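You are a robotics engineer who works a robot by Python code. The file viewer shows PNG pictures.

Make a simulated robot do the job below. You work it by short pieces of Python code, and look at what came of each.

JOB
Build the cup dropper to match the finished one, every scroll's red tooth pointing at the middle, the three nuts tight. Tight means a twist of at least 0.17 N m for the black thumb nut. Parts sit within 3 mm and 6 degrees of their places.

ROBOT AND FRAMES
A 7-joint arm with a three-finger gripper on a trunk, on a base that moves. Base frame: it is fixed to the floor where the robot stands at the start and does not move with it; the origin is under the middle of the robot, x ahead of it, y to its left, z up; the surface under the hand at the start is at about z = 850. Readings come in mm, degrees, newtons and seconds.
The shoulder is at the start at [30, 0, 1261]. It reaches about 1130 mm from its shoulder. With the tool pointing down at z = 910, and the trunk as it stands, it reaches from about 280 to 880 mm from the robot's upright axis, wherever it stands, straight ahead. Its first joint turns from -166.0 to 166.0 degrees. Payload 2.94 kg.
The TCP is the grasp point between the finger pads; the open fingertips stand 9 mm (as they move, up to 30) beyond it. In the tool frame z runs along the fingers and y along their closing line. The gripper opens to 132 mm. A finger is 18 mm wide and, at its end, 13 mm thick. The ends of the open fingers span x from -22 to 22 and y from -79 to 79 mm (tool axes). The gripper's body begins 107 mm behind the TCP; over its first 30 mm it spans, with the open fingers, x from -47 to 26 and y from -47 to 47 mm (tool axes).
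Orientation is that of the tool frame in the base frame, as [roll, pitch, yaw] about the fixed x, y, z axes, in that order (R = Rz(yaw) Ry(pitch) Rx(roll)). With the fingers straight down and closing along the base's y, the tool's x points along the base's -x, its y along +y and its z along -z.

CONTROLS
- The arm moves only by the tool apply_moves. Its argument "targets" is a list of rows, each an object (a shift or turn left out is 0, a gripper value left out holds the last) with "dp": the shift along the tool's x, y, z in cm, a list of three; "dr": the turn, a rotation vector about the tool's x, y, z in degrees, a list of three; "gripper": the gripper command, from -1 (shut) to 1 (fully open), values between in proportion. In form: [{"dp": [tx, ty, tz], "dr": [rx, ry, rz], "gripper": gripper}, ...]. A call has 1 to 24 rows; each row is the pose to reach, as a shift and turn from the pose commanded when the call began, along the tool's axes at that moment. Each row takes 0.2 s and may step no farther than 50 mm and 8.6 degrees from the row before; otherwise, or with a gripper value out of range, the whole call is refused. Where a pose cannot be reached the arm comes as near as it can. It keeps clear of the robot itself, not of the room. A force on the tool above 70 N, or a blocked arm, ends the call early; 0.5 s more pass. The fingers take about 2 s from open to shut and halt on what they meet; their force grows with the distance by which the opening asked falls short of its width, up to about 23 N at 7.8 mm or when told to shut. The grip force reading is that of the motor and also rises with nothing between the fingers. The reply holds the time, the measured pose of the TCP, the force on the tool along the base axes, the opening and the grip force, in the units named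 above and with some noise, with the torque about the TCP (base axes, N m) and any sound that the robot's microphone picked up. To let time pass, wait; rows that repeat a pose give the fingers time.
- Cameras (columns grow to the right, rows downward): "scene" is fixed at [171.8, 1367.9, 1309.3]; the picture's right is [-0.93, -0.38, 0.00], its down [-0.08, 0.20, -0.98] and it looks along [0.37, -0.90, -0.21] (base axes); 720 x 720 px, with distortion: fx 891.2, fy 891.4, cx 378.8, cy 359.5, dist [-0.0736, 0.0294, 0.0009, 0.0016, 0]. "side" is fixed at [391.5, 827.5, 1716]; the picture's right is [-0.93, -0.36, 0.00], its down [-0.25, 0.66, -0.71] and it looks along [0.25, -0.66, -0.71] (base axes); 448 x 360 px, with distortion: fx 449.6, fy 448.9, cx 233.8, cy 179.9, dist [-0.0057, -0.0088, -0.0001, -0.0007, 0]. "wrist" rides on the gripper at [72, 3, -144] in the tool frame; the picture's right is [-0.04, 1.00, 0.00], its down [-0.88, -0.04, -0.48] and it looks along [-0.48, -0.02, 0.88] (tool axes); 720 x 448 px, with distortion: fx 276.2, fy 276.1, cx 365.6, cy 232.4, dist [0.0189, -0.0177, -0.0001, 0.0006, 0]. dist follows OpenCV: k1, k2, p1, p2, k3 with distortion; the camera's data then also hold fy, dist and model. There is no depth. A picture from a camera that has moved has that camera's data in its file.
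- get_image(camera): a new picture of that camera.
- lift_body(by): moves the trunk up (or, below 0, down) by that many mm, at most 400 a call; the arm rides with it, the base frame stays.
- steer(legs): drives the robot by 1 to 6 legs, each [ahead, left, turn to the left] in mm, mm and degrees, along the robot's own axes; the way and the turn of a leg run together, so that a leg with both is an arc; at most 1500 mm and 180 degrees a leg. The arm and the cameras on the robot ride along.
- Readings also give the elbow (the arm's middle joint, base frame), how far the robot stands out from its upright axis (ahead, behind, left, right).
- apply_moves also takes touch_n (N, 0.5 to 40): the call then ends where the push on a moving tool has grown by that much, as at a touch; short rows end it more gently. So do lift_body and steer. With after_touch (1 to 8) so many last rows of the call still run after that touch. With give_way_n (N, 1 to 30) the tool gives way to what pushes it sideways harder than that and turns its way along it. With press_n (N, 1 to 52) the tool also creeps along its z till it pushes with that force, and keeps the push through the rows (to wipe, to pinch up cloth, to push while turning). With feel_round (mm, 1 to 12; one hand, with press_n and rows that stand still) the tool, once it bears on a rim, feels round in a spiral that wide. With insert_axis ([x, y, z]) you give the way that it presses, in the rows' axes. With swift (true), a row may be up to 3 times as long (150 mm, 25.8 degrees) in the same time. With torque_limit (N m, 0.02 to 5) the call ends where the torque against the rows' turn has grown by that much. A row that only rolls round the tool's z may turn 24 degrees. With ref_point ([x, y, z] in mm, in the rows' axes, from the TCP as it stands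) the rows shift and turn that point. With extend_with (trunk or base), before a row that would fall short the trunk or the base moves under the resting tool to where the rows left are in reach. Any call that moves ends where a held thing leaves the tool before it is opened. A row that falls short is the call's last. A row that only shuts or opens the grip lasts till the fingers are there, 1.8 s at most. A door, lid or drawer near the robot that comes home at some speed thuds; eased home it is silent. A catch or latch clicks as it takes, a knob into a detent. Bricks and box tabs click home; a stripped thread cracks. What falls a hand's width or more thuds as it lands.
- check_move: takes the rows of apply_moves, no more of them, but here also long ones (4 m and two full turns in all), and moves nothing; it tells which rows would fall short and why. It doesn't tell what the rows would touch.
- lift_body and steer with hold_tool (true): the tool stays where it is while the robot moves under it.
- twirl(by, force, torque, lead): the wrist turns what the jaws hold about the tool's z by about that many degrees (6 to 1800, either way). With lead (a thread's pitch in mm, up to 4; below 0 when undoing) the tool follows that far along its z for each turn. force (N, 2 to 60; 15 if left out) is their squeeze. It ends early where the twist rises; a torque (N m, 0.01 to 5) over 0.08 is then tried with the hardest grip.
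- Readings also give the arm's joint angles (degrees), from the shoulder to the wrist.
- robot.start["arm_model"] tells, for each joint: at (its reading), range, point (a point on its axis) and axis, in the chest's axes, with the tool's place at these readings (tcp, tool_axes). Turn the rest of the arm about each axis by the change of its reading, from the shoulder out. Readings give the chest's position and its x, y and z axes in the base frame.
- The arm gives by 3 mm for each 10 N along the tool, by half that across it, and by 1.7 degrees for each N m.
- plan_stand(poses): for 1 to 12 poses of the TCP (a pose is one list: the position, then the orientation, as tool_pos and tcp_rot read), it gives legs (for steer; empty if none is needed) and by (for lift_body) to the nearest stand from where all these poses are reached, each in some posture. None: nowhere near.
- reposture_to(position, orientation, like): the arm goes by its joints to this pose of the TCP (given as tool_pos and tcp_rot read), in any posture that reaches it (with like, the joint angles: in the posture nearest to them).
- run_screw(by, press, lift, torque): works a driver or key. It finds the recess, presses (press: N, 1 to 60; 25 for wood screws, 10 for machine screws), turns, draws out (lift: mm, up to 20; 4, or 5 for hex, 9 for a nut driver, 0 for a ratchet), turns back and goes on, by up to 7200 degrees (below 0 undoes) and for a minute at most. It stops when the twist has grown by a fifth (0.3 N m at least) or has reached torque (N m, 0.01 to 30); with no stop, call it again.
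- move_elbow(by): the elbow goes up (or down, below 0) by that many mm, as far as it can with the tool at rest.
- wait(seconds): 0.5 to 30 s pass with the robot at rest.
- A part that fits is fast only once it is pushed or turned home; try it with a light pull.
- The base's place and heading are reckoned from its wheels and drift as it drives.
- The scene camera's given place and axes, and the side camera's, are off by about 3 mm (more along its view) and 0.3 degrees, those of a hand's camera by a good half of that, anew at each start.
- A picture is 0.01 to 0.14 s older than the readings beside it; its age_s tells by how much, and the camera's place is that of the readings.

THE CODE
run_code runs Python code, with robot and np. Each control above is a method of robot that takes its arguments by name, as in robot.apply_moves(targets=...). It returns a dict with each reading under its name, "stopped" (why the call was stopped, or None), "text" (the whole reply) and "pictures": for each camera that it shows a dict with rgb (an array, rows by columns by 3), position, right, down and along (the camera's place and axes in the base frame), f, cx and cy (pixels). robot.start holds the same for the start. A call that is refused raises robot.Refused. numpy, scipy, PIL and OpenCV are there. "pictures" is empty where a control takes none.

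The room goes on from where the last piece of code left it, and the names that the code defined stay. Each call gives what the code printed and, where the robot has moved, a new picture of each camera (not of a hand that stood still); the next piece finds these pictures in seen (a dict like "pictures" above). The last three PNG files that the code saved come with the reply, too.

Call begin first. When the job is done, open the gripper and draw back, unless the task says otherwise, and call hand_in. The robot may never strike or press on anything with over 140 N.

Request:
begin()

```text
The code runs in /workdir/runs/start0.
t: 0.0
tool_pos: [497.7, -36.1, 1246.9]
tcp_rot: [-180.0, -0.1, -179.9]
wrist_force: [-0.7, -0.7, 0.0]
ft_torque: [0.05, -0.04, -0.05]
finger_gap: 131.9
grasp_force: 0.1
joint angles: [4.6, -2.9, 17.9, 105.4, 0.0, 59.5, -4.6]
elbow: [114.8, -8.7, 1692.5]
trunk travel left (down, up): [-325.0, 215.0]
robot x, y, heading: [0.9, 1.2, -0.0]
stands out: [549.0, 270.0, 274.0, 270.0]
chest position: [3.5, 0.5, 1260.0]
chest axes: [[1.0, 0.0, -0.0034], [0.0, 1.0, -0.0007], [0.0034, 0.0007, 1.0]]
at 0 s; pictures: scene, wrist, side
```

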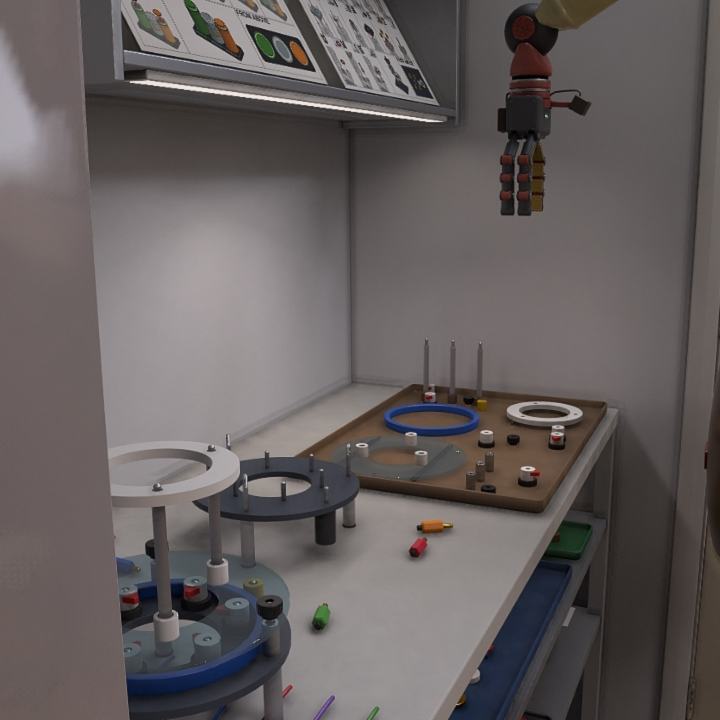

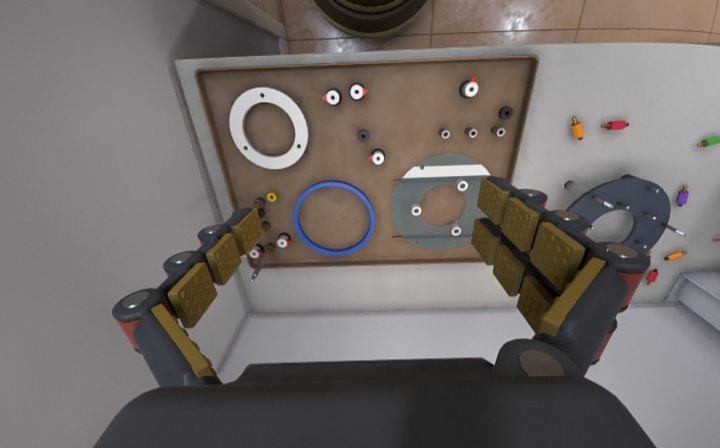

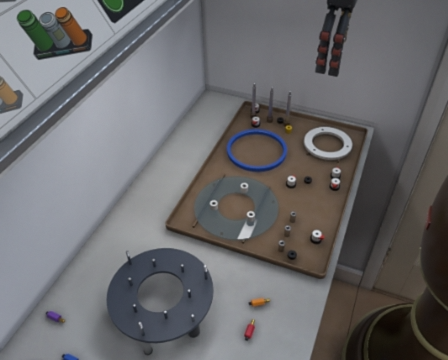

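```python
import numpy as np, cv2
from PIL import Image
s=robot.start
for k,v in s.items():
    if k!='pictures': print(k,':',v)
for c,p in s['pictures'].items():
    print(c,{k:v for k,v in p.items() if k!='rgb'})
print([m for m in dir(robot) if not m.startswith('_')])
def crop(p,x0,y0,x1,y1,sc,name):
    im=p['rgb'] if isinstance(p,dict) else p
    im=cv2.resize(im[y0:y1,x0:x1],None,fx=sc,fy=sc,interpolation=cv2.INTER_CUBIC)
    Image.fromarray(im).save(name)
P0=s['pictures']
crop(P0['scene'],100,0,470,130,3.5,'a.png')
crop(P0['scene'],80,410,380,720,3.5,'b.png')
crop(P0['scene'],300,320,630,530,3.5,'c.png')
```

```text
stopped : None
text : t: 0.0
tool_pos: [497.7, -36.1, 1246.9]
tcp_rot: [-180.0, -0.1, -179.9]
wrist_force: [-0.7, -0.7, 0.0]
ft_torque: [0.05, -0.04, -0.05]
finger_gap: 131.9
grasp_force: 0.1
joint angles: [4.6, -2.9, 17.9, 105.4, 0.0, 59.5, -4.6]
elbow: [114.8, -8.7, 1692.5]
trunk travel left (down, up): [-325.0, 215.0]
robot x, y, heading: [0.9, 1.2, -0.0]
stands out: [549.0, 270.0, 274.0, 270.0]
chest position: [3.5, 0.5, 1260.0]
chest axes: [[1.0, 0.0, -0.0034], [0.0, 1.0, -0.0007], [0.0034, 0.0007, 1.0]]
t : 0.0
tool_pos : [497.7, -36.1, 1246.9]
tcp_rot : [-180.0, -0.1, -179.9]
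wrist_force : [-0.7, -0.7, 0.0]
ft_torque : [0.05, -0.04, -0.05]
finger_gap : 131.9
grasp_force : 0.1
joint angles : [4.6, -2.9, 17.9, 105.4, 0.0, 59.5, -4.6]
elbow : [114.8, -8.7, 1692.5]
trunk travel left (down, up) : [-325.0, 215.0]
robot x, y, heading : [0.9, 1.2, -0.0]
stands out : [549.0, 270.0, 274.0, 270.0]
chest position : [3.5, 0.5, 1260.0]
chest axes : [[1.0, 0.0, -0.0034], [0.0, 1.0, -0.0007], [0.0034, 0.0007, 1.0]]
arm_model : {'at': [4.56, -2.91, 17.86, 105.41, 0.01, 59.51, -4.57], 'range': [[-164.0, 164.0], [-84.0, 118.0], [-26.0, 95.0], [2.0, 147.0], [-164.0, 164.0], [-115.0, 115.0], [-172.0, 172.0]], 'point': [[26.4, -0.8, -176.8], [25.8, -0.9, 1.2], [13.7, -0.2, 224.4], [110.5, -8.1, 430.1], [245.2, -18.8, 399.6], [487.1, -38.0, 258.5], [487.5, -38.0, 188.5]], 'axis': [[0.0034, 0.0007, -1.0], [0.0796, 0.9968, 0.001], [0.0796, 0.9968, 0.001], [0.0796, 0.9968, 0.001], [0.8618, -0.0683, -0.5026], [0.0796, 0.9968, 0.0011], [0.0057, 0.0007, -1.0]], 'slides': [False, False, False, False, False, False, False], 'tcp': [488.6, -37.8, -9.5], 'tool_axes': [[-1.0, -0.0001, -0.0057], [-0.0001, 1.0, 0.0007], [0.0057, 0.0007, -1.0]]}
scene {'position': array([ 171.8, 1367.9, 1309.3]), 'right': array([-0.9255, -0.3788,  0.    ]), 'down': array([-0.08  ,  0.1955, -0.9774]), 'along': array([ 0.3702, -0.9046, -0.2112]), 'f': 891.2, 'cx': 378.8, 'cy': 359.5, 'fy': 891.4, 'dist': array([-0.0736,  0.0294,  0.0009,  0.0016,  0.    ]), 'model': 'radial', 'age_s': 0.1}
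wrist {'position': array([ 423.5,  -32.7, 1389.1]), 'right': array([ 0.0451,  0.999 , -0.0015]), 'down': array([ 0.8789, -0.0389,  0.4754]), 'along': array([ 0.4748, -0.0227, -0.8798]), 'f': 276.2, 'cx': 365.6, 'cy': 232.4, 'fy': 276.1, 'dist': array([ 0.0189, -0.0177, -0.0001,  0.0006,  0.    ]), 'model': 'radial', 'age_s': 0.096}
side {'position': array([ 391.5,  827.5, 1716. ]), 'right': array([-0.9339, -0.3575,  0.    ]), 'down': array([-0.2528,  0.6604, -0.7071]), 'along': array([ 0.2528, -0.6604, -0.7071]), 'f': 449.6, 'cx': 233.8, 'cy': 179.9, 'fy': 448.9, 'dist': array([-0.0057, -0.0088, -0.0001, -0.0007,  0.    ]), 'model': 'radial', 'age_s': 0.097}
['Refused', 'start']
at 0 s; pictures: a.png, b.png, c.png
```

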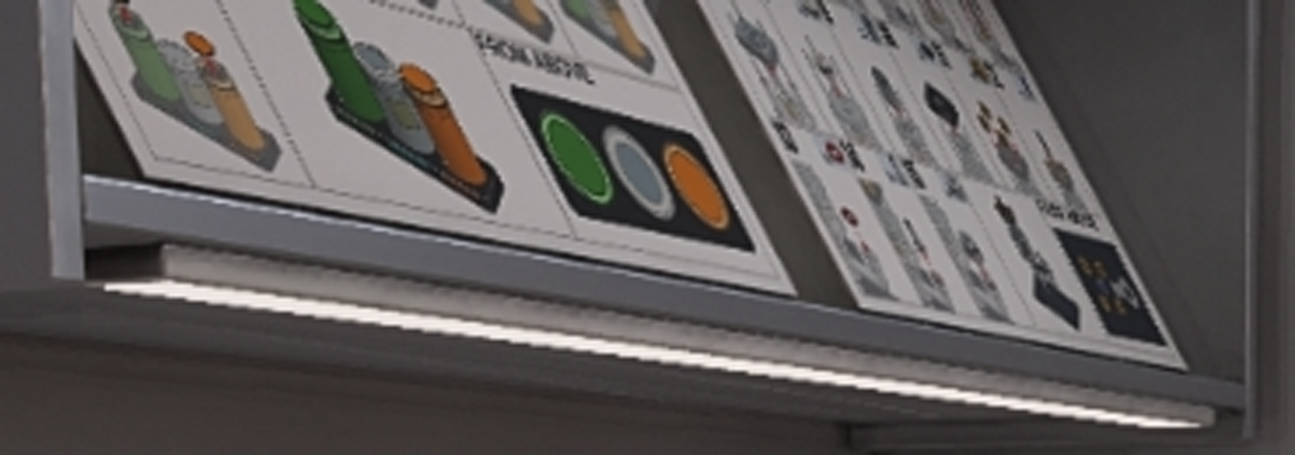

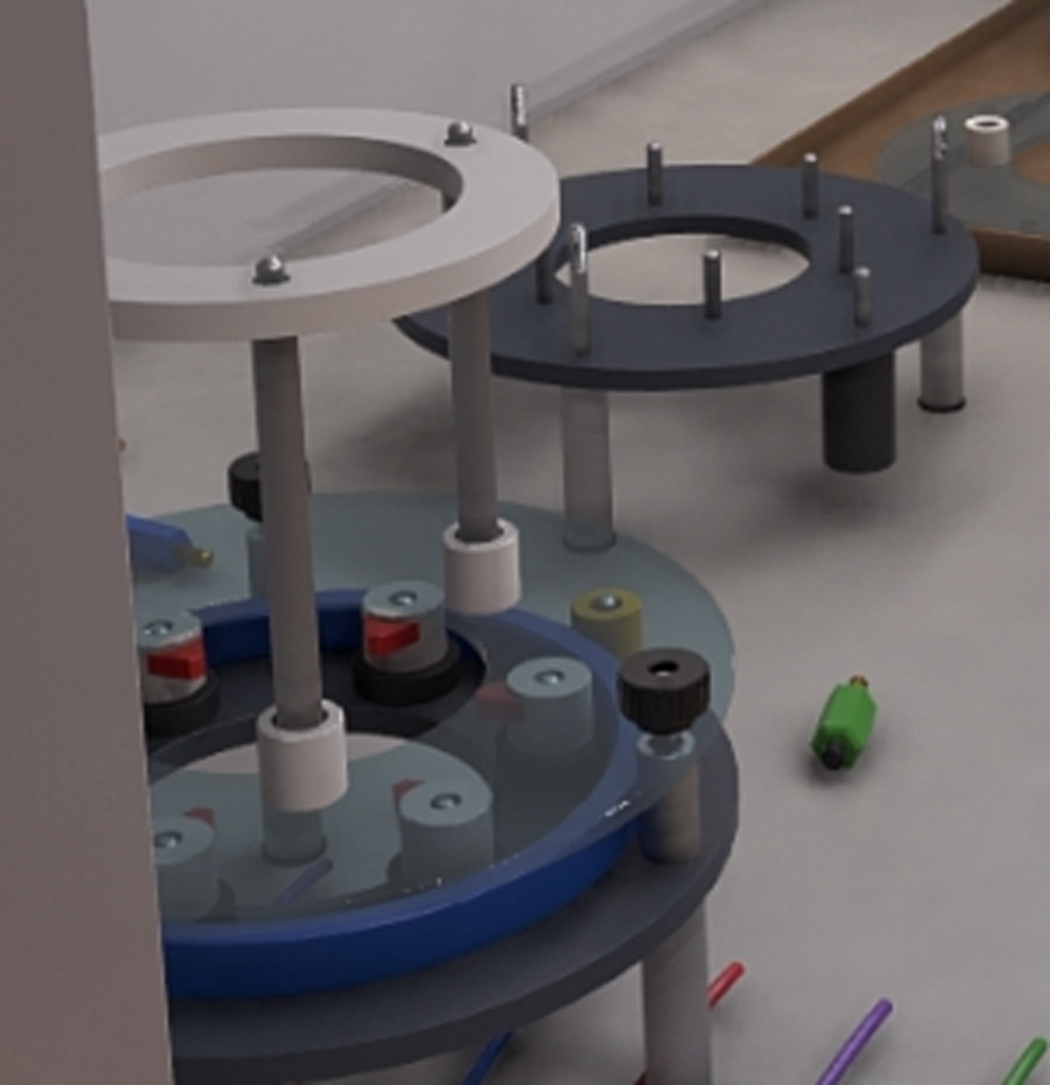

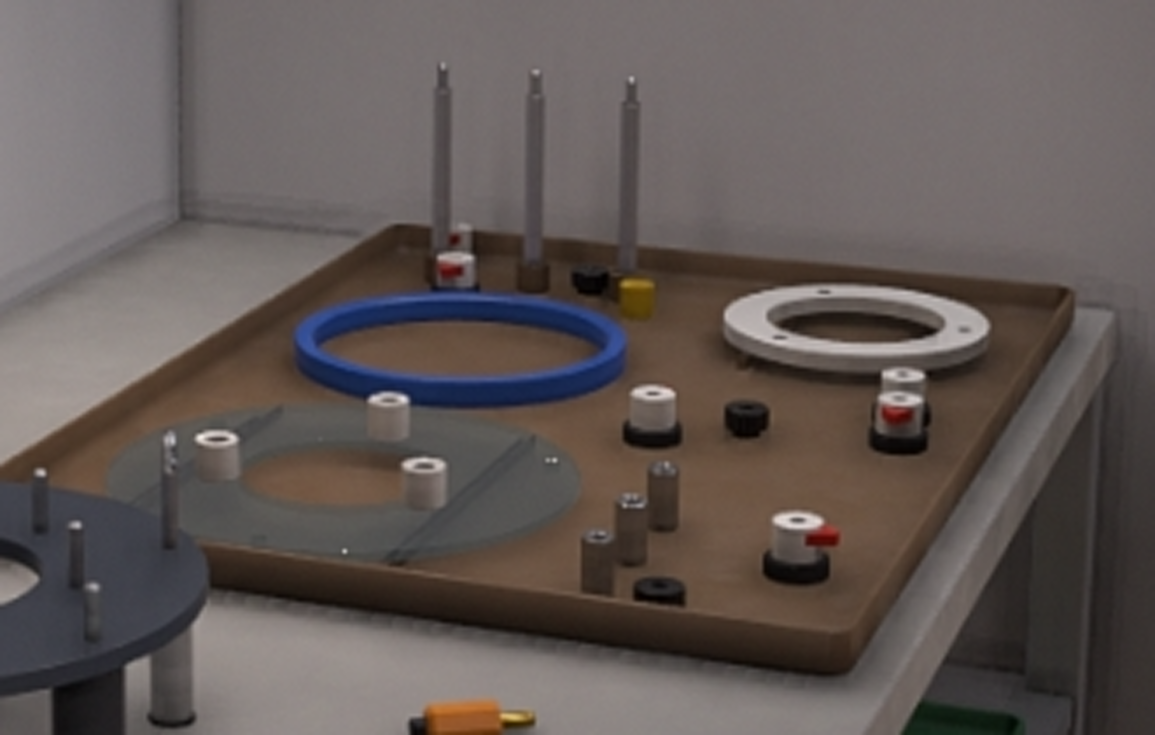

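```python
from scipy.spatial.transform import Rotation as Rot
def camK(p):
    return np.array([[p['f'],0,p['cx']],[0,p.get('fy',p['f']),p['cy']],[0,0,1.]])
def camR(p):
    R=np.array([p['right'],p['down'],p['along']],float)
    u,_,vt=np.linalg.svd(R); return u@vt
def ray(p,uv):
    uv=np.array(uv,float).reshape(-1,1,2)
    n=cv2.undistortPointsIter(uv,camK(p),np.array(p['dist'],float),None,None,(cv2.TERM_CRITERIA_COUNT|cv2.TERM_CRITERIA_EPS,50,1e-9)).reshape(-1,2)
    d=np.c_[n,np.ones(len(n))]@camR(p)
    return d/np.linalg.norm(d,axis=1,keepdims=True)
def onz(p,uv,z):
    d=ray(p,uv); o=np.array(p['position'],float)
    r=o+d*((z-o[2])/d[:,2])[:,None]
    return r[0] if np.ndim(uv)==1 else r
def proj(p,X):
    X=np.array(X,float); one=X.ndim==1; X=X.reshape(-1,3)
    c=(X-np.array(p['position'],float))@camR(p).T
    x=c[:,0]/c[:,2]; y=c[:,1]/c[:,2]; k1,k2,p1,p2,k3=p['dist']
    r2=x*x+y*y; f=1+k1*r2+k2*r2*r2+k3*r2**3
    xd=x*f+2*p1*x*y+p2*(r2+2*x*x); yd=y*f+p1*(r2+2*y*y)+2*p2*x*y
    uv=np.c_[xd*p['f']+p['cx'],yd*p.get('fy',p['f'])+p['cy']]
    return uv[0] if one else uv
def tri(obs):
    A=np.zeros((3,3));b=np.zeros(3)
    L=[]
    for p,uv in obs:
        d=ray(p,uv)[0];o=np.array(p['position'],float)
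        M=np.eye(3)-np.outer(d,d);A+=M;b+=M@o;L.append((M,o))
    X=np.linalg.solve(A,b)
    return X,[round(float(np.linalg.norm(M@(X-o))),2) for M,o in L]
np.set_printoptions(precision=2,suppress=True,linewidth=160)
sc,wr,sd=P0['scene'],P0['wrist'],P0['side']
print('scroll near',tri([(sc,(527.7,468.5)),(wr,(470,89)),(sd,(317,234))]))
print('scroll mid',tri([(sc,(486.5,432.5)),(wr,(378,157)),(sd,(291,179))]))
print('pinion',tri([(sc,(482,401)),(wr,(272,196.5)),(sd,(289,127))]))
print('base center',tri([(sc,(275,484)),(sd,(161,292))]))
for n,uv in dict(trayNR=(197,70),trayNL=(537,56),trayFR=(250,268),tableR=(175,60)).items(): print(n,onz(wr,uv,860))
for uv in [(150,461),(157,488),(211,448)]:
    for z in (1000,1050,1080): print(uv,z,onz(sc,uv,z))
print(onz(sc,(275,715),850), onz(sc,(248,565),850),onz(sc,(349,526),850))
# shelf
print('shelf', tri([(sc,(445,120)),(sd,(190,0))]))
```

```text
scroll near (array([441.43, 138.32, 875.95]), [2.79, 1.3, 3.57])
scroll mid (array([546.8 , -15.63, 876.52]), [2.47, 2.83, 4.94])
pinion (array([ 614.66, -228.52,  873.01]), [2.16, 1.63, 3.59])
base center (array([698.04, 432.06, 918.19]), [1.25, 1.25])
trayNR [ 392.64 -310.56  860.  ]
trayNL [398.38 243.96 860.  ]
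trayFR [ 791.59 -320.5   860.  ]
tableR [ 376.84 -341.97  860.  ]
(150, 461) 1000 [ 746.36  617.22 1000.  ]
(150, 461) 1050 [ 653.48  738.57 1050.  ]
(150, 461) 1080 [ 597.75  811.38 1080.  ]
(157, 488) 1000 [ 689.32  683.25 1000.  ]
(157, 488) 1050 [ 605.66  793.93 1050.  ]
(157, 488) 1080 [ 555.46  860.34 1080.  ]
(211, 448) 1000 [ 710.27  552.5  1000.  ]
(211, 448) 1050 [ 623.23  684.31 1050.  ]
(211, 448) 1080 [ 571.   763.4 1080. ]
[511.09 775.48 850.  ] [684.25 524.94 850.  ] [621.92 371.36 850.  ]
shelf (array([ 636.54,  178.71, 1396.54]), [74.87, 74.87])
at 0 s; pictures: none, as the robot has not moved
```

```python
def plane_of(p,a,b):
    d=ray(p,[a,b]); n=np.cross(d[0],d[1]); n/=np.linalg.norm(n); return n,n@np.array(p['position'])
def line2(p1,a1,b1,p2,a2,b2):
    n1,d1=plane_of(p1,a1,b1); n2,d2=plane_of(p2,a2,b2)
    for y in (-300,0,300,600):
        print(np.linalg.solve(np.array([n1,n2,[0,1,0]]),[d1,d2,y]))
print('shelf front')
line2(sc,(125,51),(455,110),sd,(0,150),(175,0))
print('wall/table')
line2(sc,(352,382),(230,450),sd,(207,90),(0,345))
print(onz(sc,(352,382),850),onz(sd,(207,90),850),onz(sd,(0,345),850))
print('front edge',onz(sc,(617,408),850),onz(sc,(432,715),850))
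crop(sd,0,0,448,360,3,'a.png')
crop(wr,160,40,720,300,2.5,'b.png')
```

```text
shelf front
[ 715.69 -300.   1420.59]
[ 720.46    0.   1420.56]
[ 725.23  300.   1420.53]
[ 730.   600.  1420.5]
wall/table
[ 943.57 -300.    849.1 ]
[961.24   0.   835.87]
[978.9  300.   822.63]
[996.57 600.   809.4 ]
[ 942.91 -361.61  850.  ] [ 941.4  -353.77  850.  ] [969.8  621.46 850.  ]
front edge [ 375.8  -360.42  850.  ] [386.19 723.69 850.  ]
at 0 s; pictures: a.png, b.png
```

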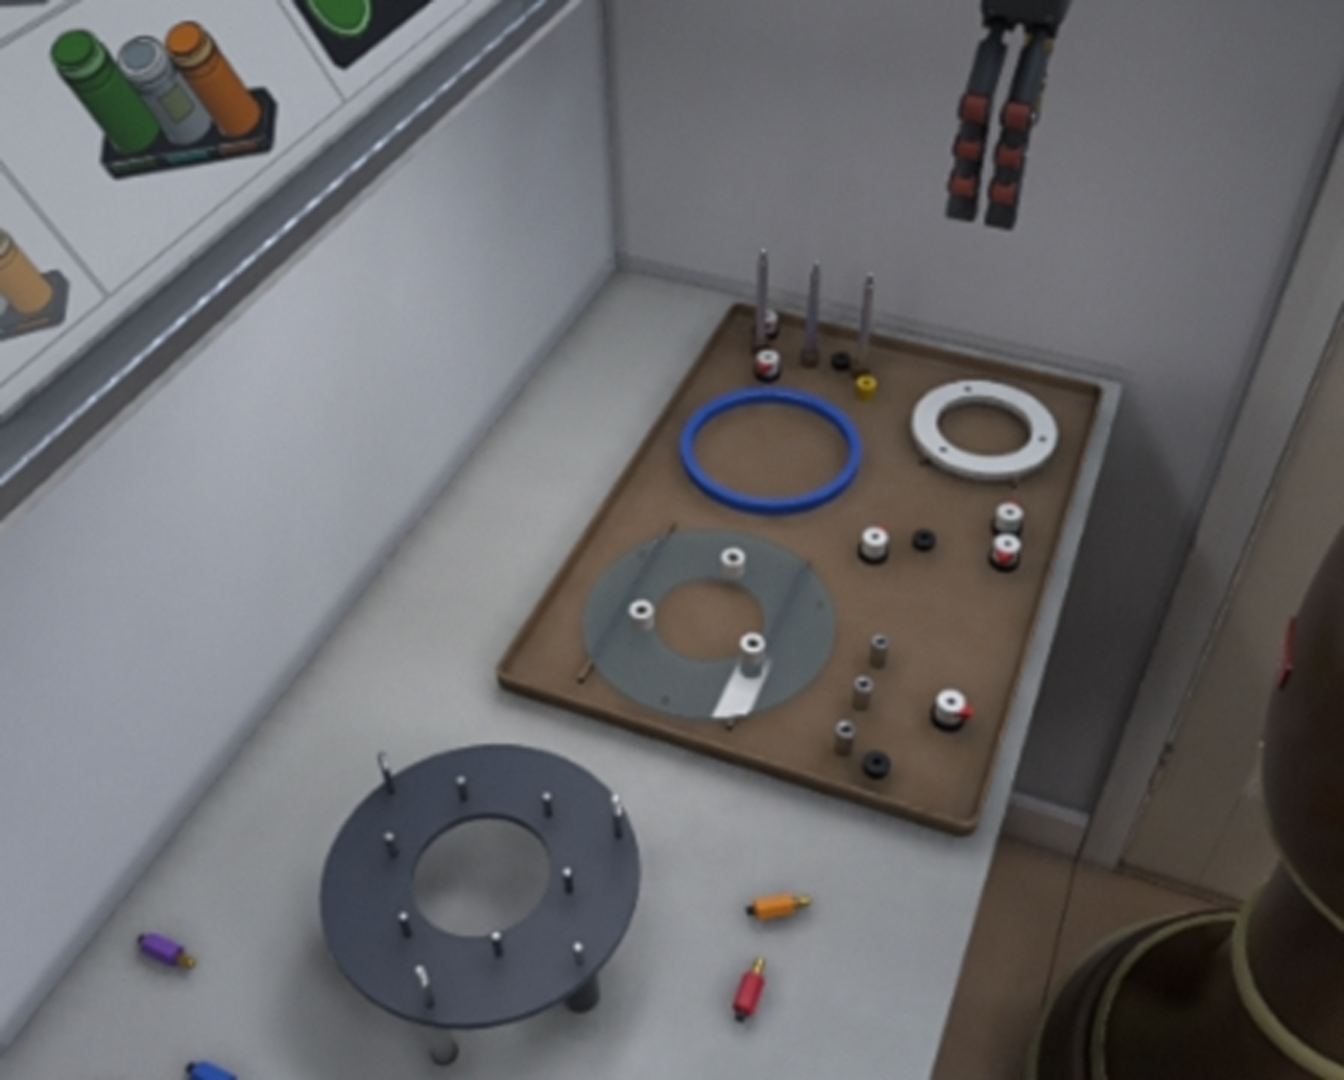

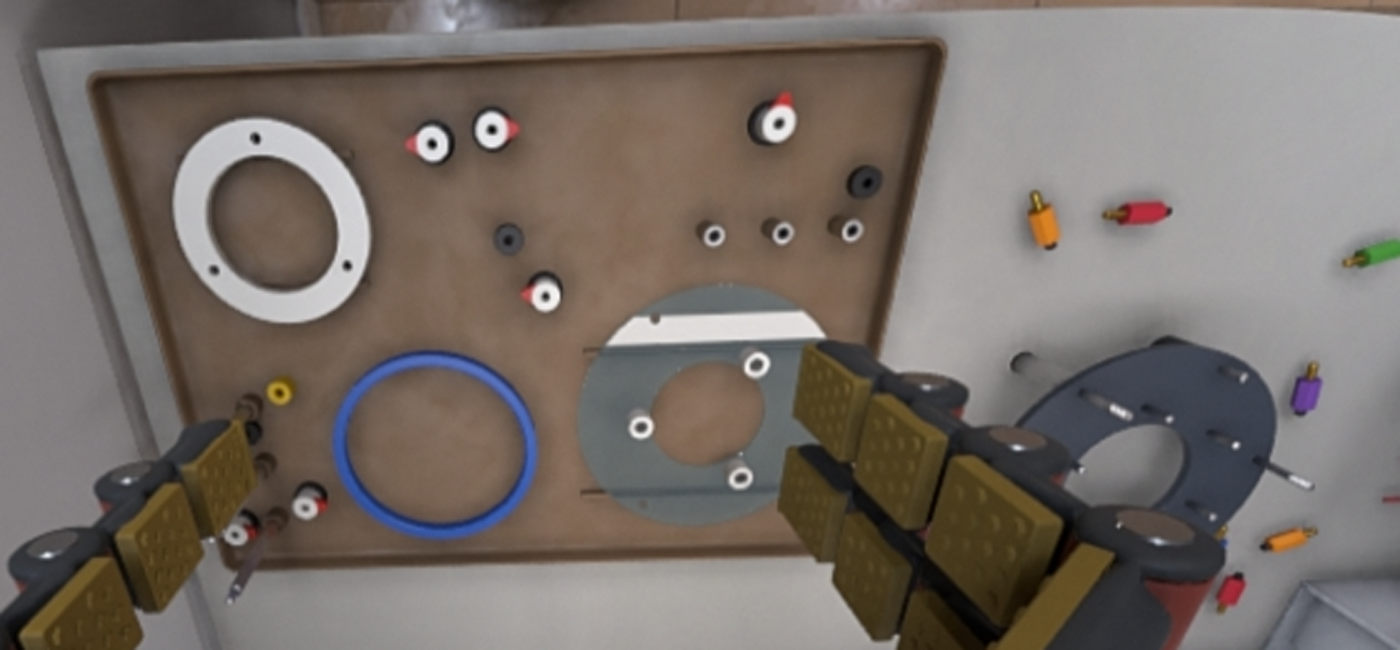

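```python
LAST={'r':robot.start}
def getpose(r=None):
    r=r or LAST['r']
    return np.array(r['tool_pos'],float),Rot.from_euler('xyz',r['tcp_rot'],degrees=True).as_matrix()
def brief(r):
    return f"t={r['t']} pos={r['tool_pos']} rot={r['tcp_rot']} F={r['wrist_force']} T={r['ft_torque']} gap={r['finger_gap']} gf={r['grasp_force']} stop={r['stopped']}"
r=robot.steer(legs=[[0,480,0]]); LAST['r']=r
print(r['text'])
```

```text
t: 3.2
tool_pos: [498.6, 430.6, 1246.0]
tcp_rot: [-180.0, -0.1, 180.0]
wrist_force: [0.1, 0.3, 0.4]
ft_torque: [-0.01, -0.06, 0.0]
finger_gap: 131.9
grasp_force: 0.0
joint angles: [4.7, -2.9, 17.9, 105.4, 0.0, 59.6, -4.7]
elbow: [118.8, 460.7, 1691.1]
trunk travel left (down, up): [-325.0, 215.0]
robot x, y, heading: [2.0, 470.0, -0.4]
stands out: [549.0, 270.0, 272.0, 270.0]
chest position: [6.1, 469.2, 1261.0]
chest axes: [[1.0, -0.002, -0.0034], [0.002, 1.0, 0.0002], [0.0034, -0.0002, 1.0]]
at 3 s; pictures: scene, wrist, side
```

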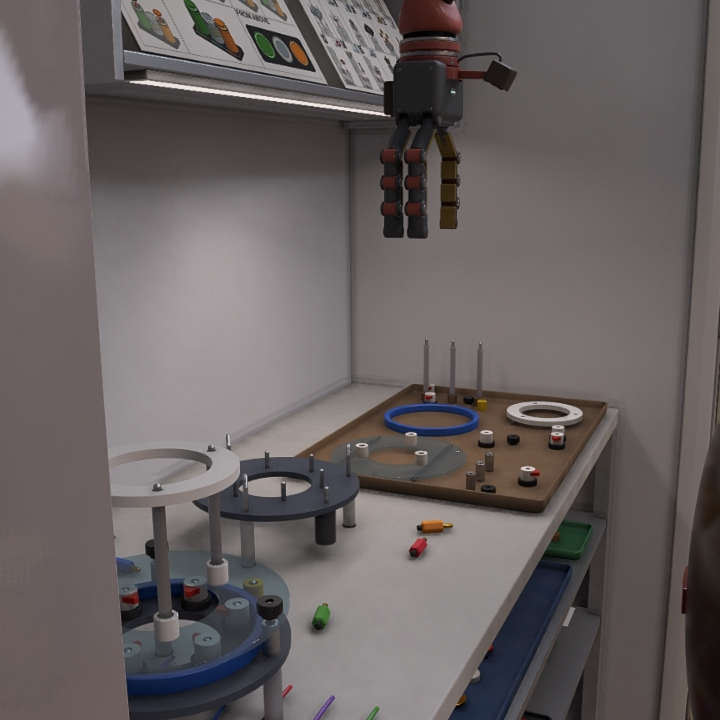

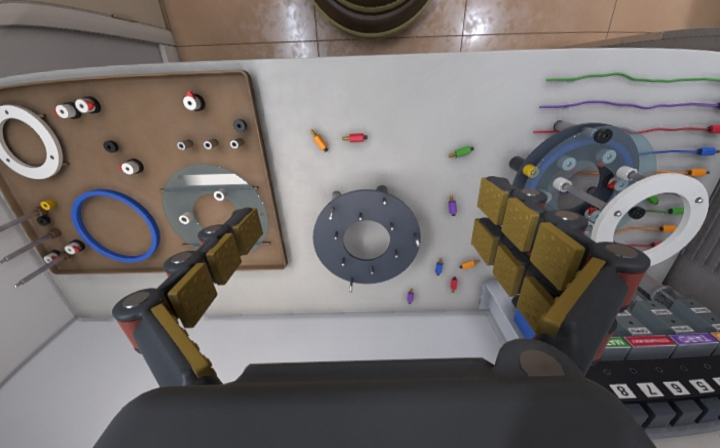

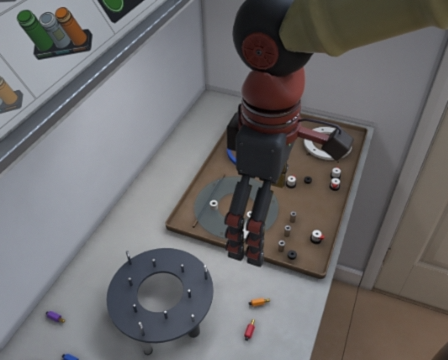

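```python
w1=seen['wrist']; sc1=seen['scene']
crop(w1,480,90,720,300,5,'a.png')
print('rod tip a',tri([(sc1,(211.5,447)),(w1,(615,212))]))
print('rod tip b',tri([(sc1,(157,486)),(w1,(700,199))]))
print('nut',tri([(sc1,(270,600)),(w1,(604,134))]))
print('pinion',tri([(sc1,(253,582)),(w1,(531,171))]))
print('base center',tri([(sc1,(275,484)),(w1,(366,239)),(seen['side'],(161,292))]))
```

```text
rod tip a (array([ 583.8 ,  740.21, 1071.08]), [2.13, 2.13])
rod tip b (array([ 568.87,  840.87, 1072.14]), [1.31, 1.31])
nut (array([508.25, 780.31, 961.24]), [1.0, 1.0])
pinion (array([569.25, 704.18, 930.95]), [1.3, 1.3])
base center (array([700.47, 424.84, 912.37]), [2.75, 4.16, 4.62])
at 3 s; pictures: a.png
```

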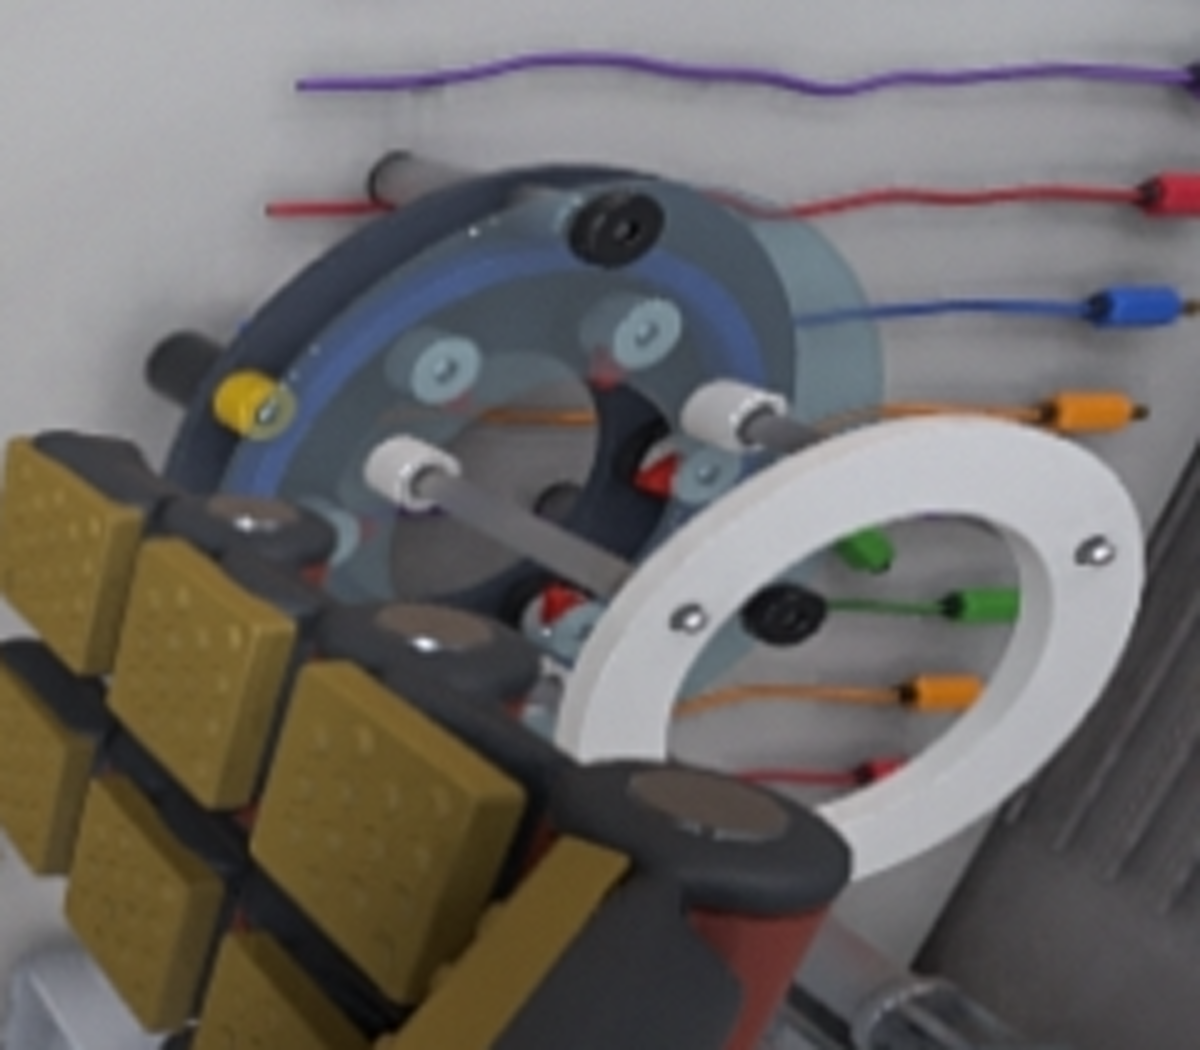

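```python
RD=np.diag([-1.,1,-1])   # fingers down, camera on the robot's side
def Rz(a): return Rot.from_euler('z',a,degrees=True).as_matrix()
def Ry(a): return Rot.from_euler('y',a,degrees=True).as_matrix()
def Rx(a): return Rot.from_euler('x',a,degrees=True).as_matrix()
def down(yaw=0): return Rz(yaw)@RD
def yaw_of(R):
    M=R@RD.T; return np.degrees(np.arctan2(M[1,0],M[0,0]))
def mkrows(p0,R0,way,step=45,astep=8,grip=None):
    rows=[];pa,Ra=p0,R0
    for pb,Rb in way:
        pb=np.array(pb,float)
        rv=Rot.from_matrix(Ra.T@Rb).as_rotvec()
        n=max(1,int(np.ceil(max(np.linalg.norm(pb-pa)/step,np.degrees(np.linalg.norm(rv))/astep))))
        for i in range(1,n+1):
            p=pa+(pb-pa)*i/n; R=Ra@Rot.from_rotvec(rv*i/n).as_matrix()
            row={'dp':[float(v) for v in R0.T@(p-p0)/10],'dr':[float(v) for v in Rot.from_matrix(R0.T@R).as_rotvec(degrees=True)]}
            if grip is not None: row['gripper']=float(grip)
            rows.append(row)
        pa,Ra=pb,Rb
    return rows
def am(rows,**kw):
    r=robot.apply_moves(targets=rows,**kw); LAST['r']=r; return r
def check(p,R):
    p0,R0=getpose()
    rows=mkrows(p0,R0,[(p,R)],step=150,astep=30)
    return robot.check_move(targets=rows)['text']
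def go(p,R=None,step=40,astep=8,grip=None,hold=0,quiet=True,**kw):
    p=np.array(p,float)
    for it in range(8):
        p0,R0=getpose()
        Rt=R0 if R is None else R
        rows=mkrows(p0,R0,[(p,Rt)],step,astep,grip)
        last=len(rows)+hold<=24
        rows=rows+[rows[-1]]*hold if last else rows[:22]
        r=am(rows,**kw)
        if r['stopped'] or last: break
    if r['stopped'] or not quiet: print(brief(r))
    return r
def snap(c='wrist'):
    r=robot.get_image(camera=c); return r['pictures'][c]
print(check([560,790,1140],down()))
r=go([540,790,1200],down(),quiet=False)
print(r['text'])
```

```text
every row is in reach
t=6.3 pos=[540.8, 792.0, 1199.8] rot=[-179.9, -0.1, 180.0] F=[0.3, 0.1, -0.9] T=[0.02, 0.0, -0.01] gap=131.9 gf=0.0 stop=None
t: 6.3
tool_pos: [540.8, 792.0, 1199.8]
tcp_rot: [-179.9, -0.1, 180.0]
wrist_force: [0.3, 0.1, -0.9]
ft_torque: [0.02, 0.0, -0.01]
finger_gap: 131.9
grasp_force: 0.0
joint angles: [-32.4, 15.7, 17.3, 86.9, 0.0, 59.9, 32.4]
elbow: [212.7, 587.4, 1641.1]
joints allow a turn about the tool's z of: [140.0, -200.0]
trunk travel left (down, up): [-325.0, 215.0]
robot x, y, heading: [2.0, 469.7, -0.4]
stands out: [602.0, 270.0, 412.0, 270.0]
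chest position: [6.4, 474.1, 1260.9]
chest axes: [[1.0, -0.0021, -0.0042], [0.0021, 1.0, -0.0032], [0.0042, 0.0032, 1.0]]
at 6 s; pictures: scene, wrist, side
```

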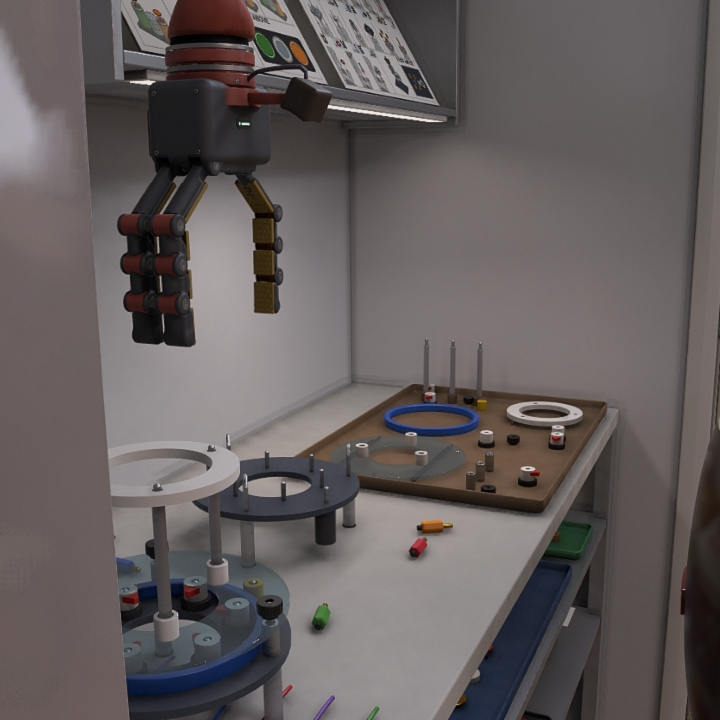

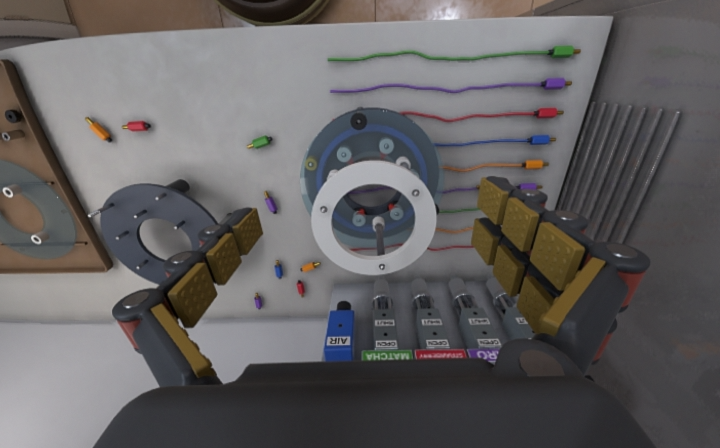

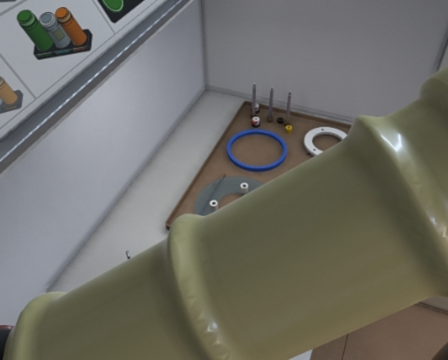

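```python
V={}
V['f0']=seen['wrist']
crop(seen['scene'],100,0,340,360,3,'grip.png')
go([620,797,1115],down(),step=30,quiet=False)
V['f1']=snap()
crop(V['f1'],230,40,510,280,4.5,'a.png')
go([520,797,1130],down(),step=30)
go([455,797,1030],Ry(-20)@down(),step=30,quiet=False)
V['f2']=snap()
crop(V['f2'],220,100,520,380,4,'b.png')
```

```text
t=7.7 pos=[617.8, 796.5, 1116.3] rot=[-179.9, -0.2, 180.0] F=[-0.1, 0.1, -0.2] T=[-0.01, 0.02, 0.01] gap=131.9 gf=0.1 stop=None
t=11.0 pos=[454.9, 795.1, 1030.0] rot=[179.9, 20.3, 179.8] F=[-0.3, -0.3, -0.2] T=[0.06, -0.07, -0.03] gap=131.9 gf=0.0 stop=None
at 11 s; pictures: scene, wrist, side, grip.png, a.png, b.png
```

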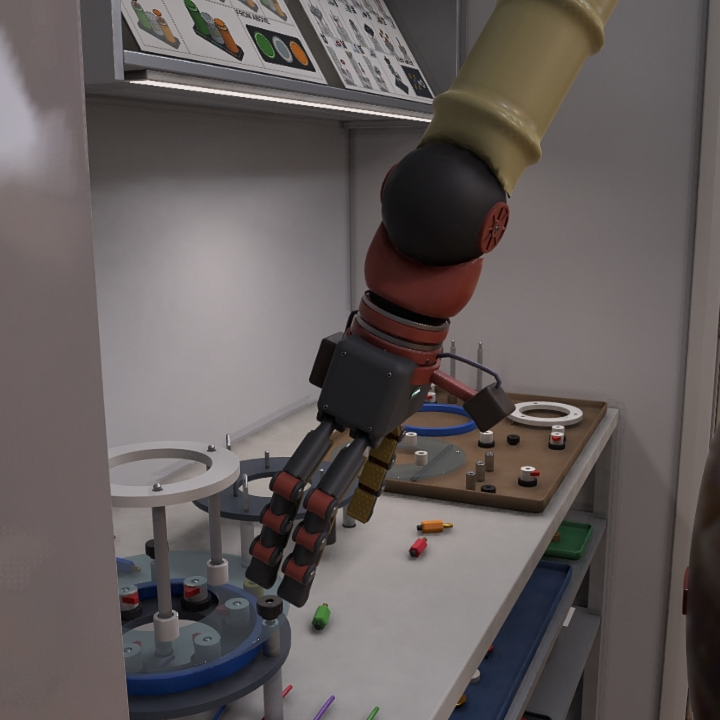

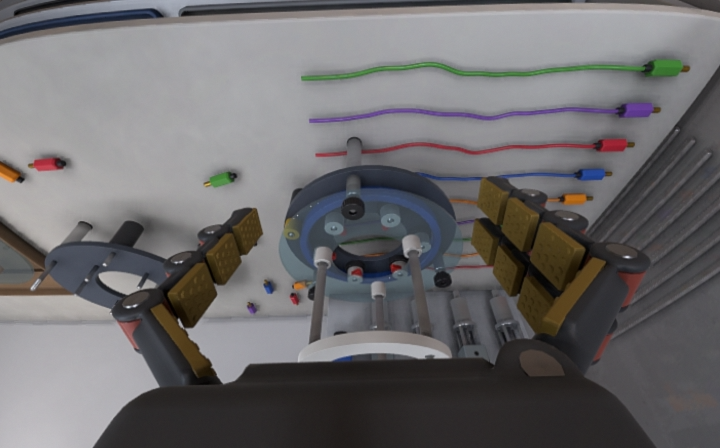

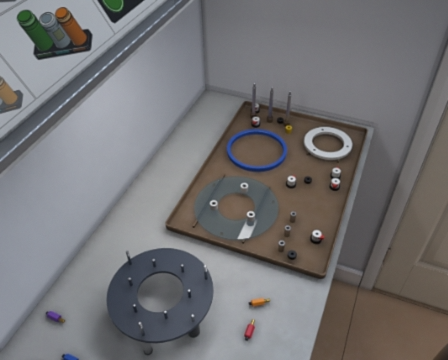

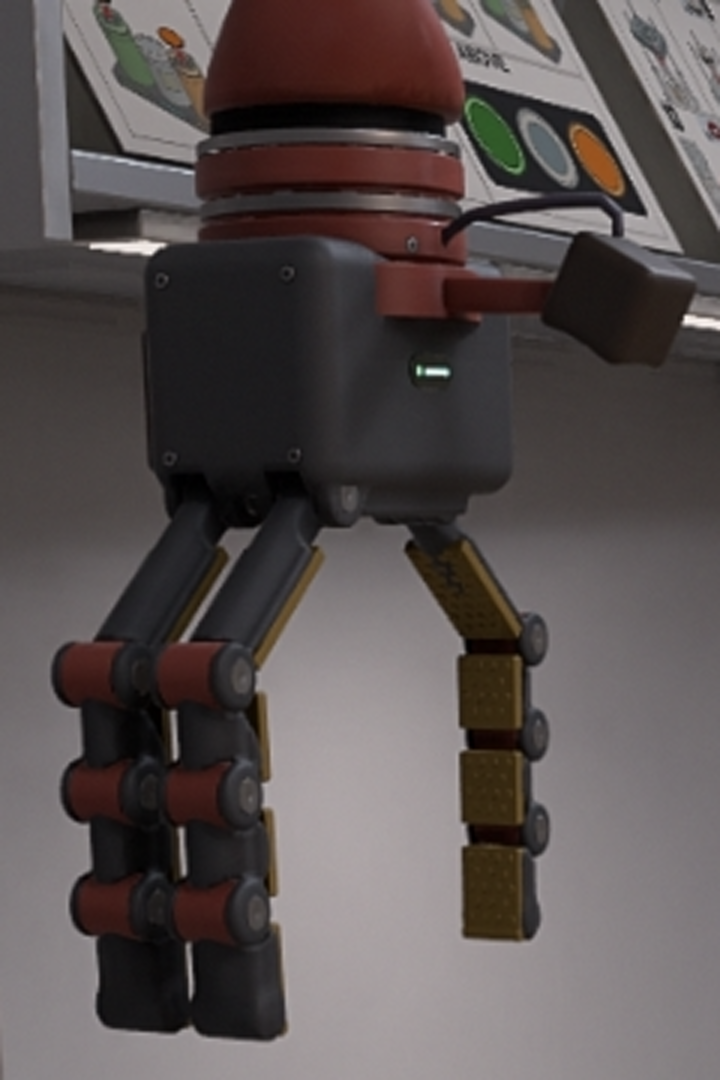

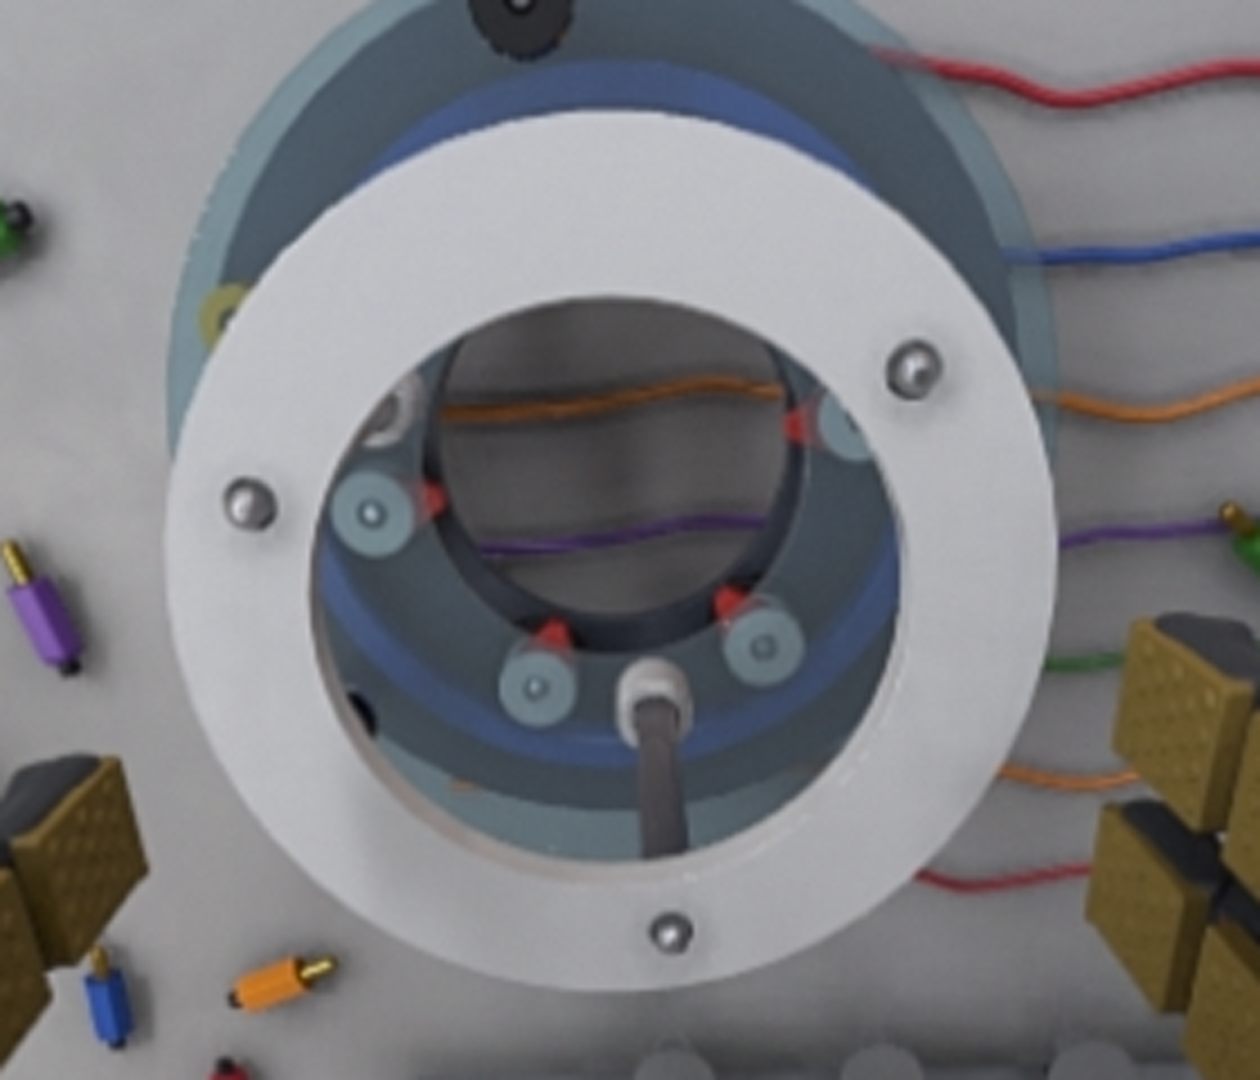

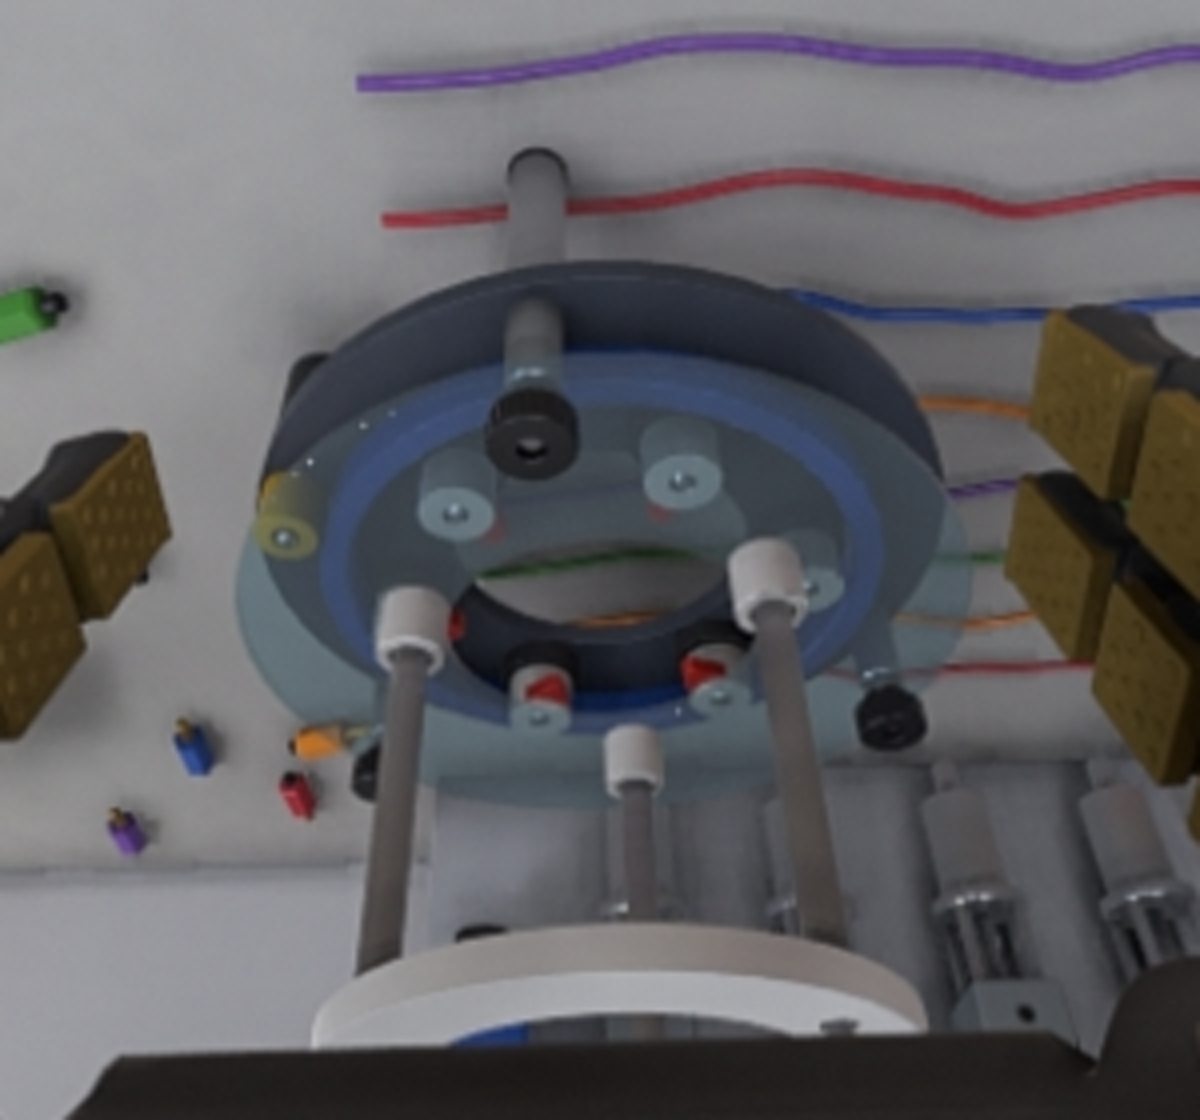

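```python
def gcrop(p,x0,y0,x1,y1,sc,name=None,marks=None,tick=10,gamma=1.0):
    im=p['rgb'] if isinstance(p,dict) else p
    x0,y0,x1,y1=[int(round(v)) for v in (x0,y0,x1,y1)]
    x0=max(x0,0);y0=max(y0,0);x1=min(x1,im.shape[1]);y1=min(y1,im.shape[0])
    a=im[y0:y1,x0:x1]
    if gamma!=1.0: a=(255*(a/255.)**gamma).astype(np.uint8)
    a=cv2.resize(a,None,fx=sc,fy=sc,interpolation=cv2.INTER_CUBIC).copy()
    T=lambda u,v:(int(round((u-x0+.5)*sc-.5)),int(round((v-y0+.5)*sc-.5)))
    for u in range((x0//tick+1)*tick,x1,tick):
        X=T(u,0)[0]; cv2.line(a,(X,0),(X,8),(255,255,0),1)
        if (u//tick)%2==0: cv2.putText(a,str(u),(X-12,20),cv2.FONT_HERSHEY_SIMPLEX,.4,(255,255,0),1)
    for v in range((y0//tick+1)*tick,y1,tick):
        Y=T(0,v)[1]; cv2.line(a,(0,Y),(8,Y),(255,255,0),1)
        if (v//tick)%2==0: cv2.putText(a,str(v),(10,Y+4),cv2.FONT_HERSHEY_SIMPLEX,.4,(255,255,0),1)
    if marks is not None:
        for m in marks:
            m=np.array(m)
            if m.ndim==1: cv2.drawMarker(a,T(*m),(0,255,0),cv2.MARKER_CROSS,9,1)
            else:
                for q in m: cv2.circle(a,T(*q),0,(0,255,0),-1) if len(m)>100 else cv2.circle(a,T(*q),1,(0,255,0),-1)
    if name: Image.fromarray(a).save(name)
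    return a
def uncrop(x0,y0,sc): return lambda X,Y:((X+.5)/sc-.5+x0,(Y+.5)/sc-.5+y0)
A=uncrop(230,40,4.5); B=uncrop(220,100,4); C=uncrop(80,410,3.5)
f1,f2=V['f1'],V['f2']
pts=dict(
 nut1=[(f1,A(521,-1)),(f2,B(531,446)),(sc,C(665,666))],
 pinion=[(f1,A(233,321)),(f2,B(286,539)),(sc,C(607,602))],
 pinA=[(f1,A(538,688)),(f2,B(540,719)),(sc,C(158,628))],
 pinB=[(f1,A(764,648)),(f2,B(720,697))],
 pinC=[(f1,A(372,513)),(sc,C(404,598))],
 pinD=[(f2,B(456,514)),(sc,C(549,677))],
 pinE=[(f2,B(682,481)),(sc,C(446,802))],
 pinF=[(f2,B(812,588)),(sc,C(168,841))],
 rod1=[(f1,A(250,503)),(sc,C(460,128))],
 rod2=[(f1,A(915,369)),(sc,C(271,263))],
 sock1=[(f2,B(410,657)),(sc,C(480,535))],
 sock2=[(f2,B(771,606)),(sc,C(301,717))],
)
FIN={}
for k,o in pts.items():
    FIN[k],e=tri(o); print(k,FIN[k],e)
go([440,700,1030],Rz(20)@Ry(-20)@down(),step=30)
go([470,620,1000],Rz(45)@Ry(-20)@down(),step=30,quiet=False)
V['f3']=snap()
gcrop(V['f3'],220,100,520,380,4,'b.png')
```

```text
nut1 [509.91 782.93 961.93] [1.75, 0.4, 1.65]
pinion [568.1  708.77 934.27] [0.51, 0.64, 0.32]
pinA [662.77 774.2  937.66] [0.46, 0.63, 0.62]
pinB [654.46 835.32 936.54] [0.71, 0.71]
pinC [613.41 736.05 938.98] [0.28, 0.28]
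pinD [555.14 759.07 939.29] [0.13, 0.13]
pinE [546.78 819.23 938.34] [0.39, 0.39]
pinF [595.41 858.49 937.82] [0.12, 0.12]
rod1 [ 582.85  745.89 1074.91] [0.37, 0.37]
rod2 [ 569.54  841.36 1074.05] [0.01, 0.01]
sock1 [582.81 744.56 965.99] [0.2, 0.2]
sock2 [569.15 840.81 964.78] [0.78, 0.78]
t=14.1 pos=[472.9, 619.8, 997.6] rot=[-180.0, 19.6, -135.2] F=[0.4, 0.1, -1.5] T=[-0.04, 0.0, -0.04] gap=131.9 gf=0.1 stop=None
at 14 s; pictures: scene, wrist, side, b.png
```

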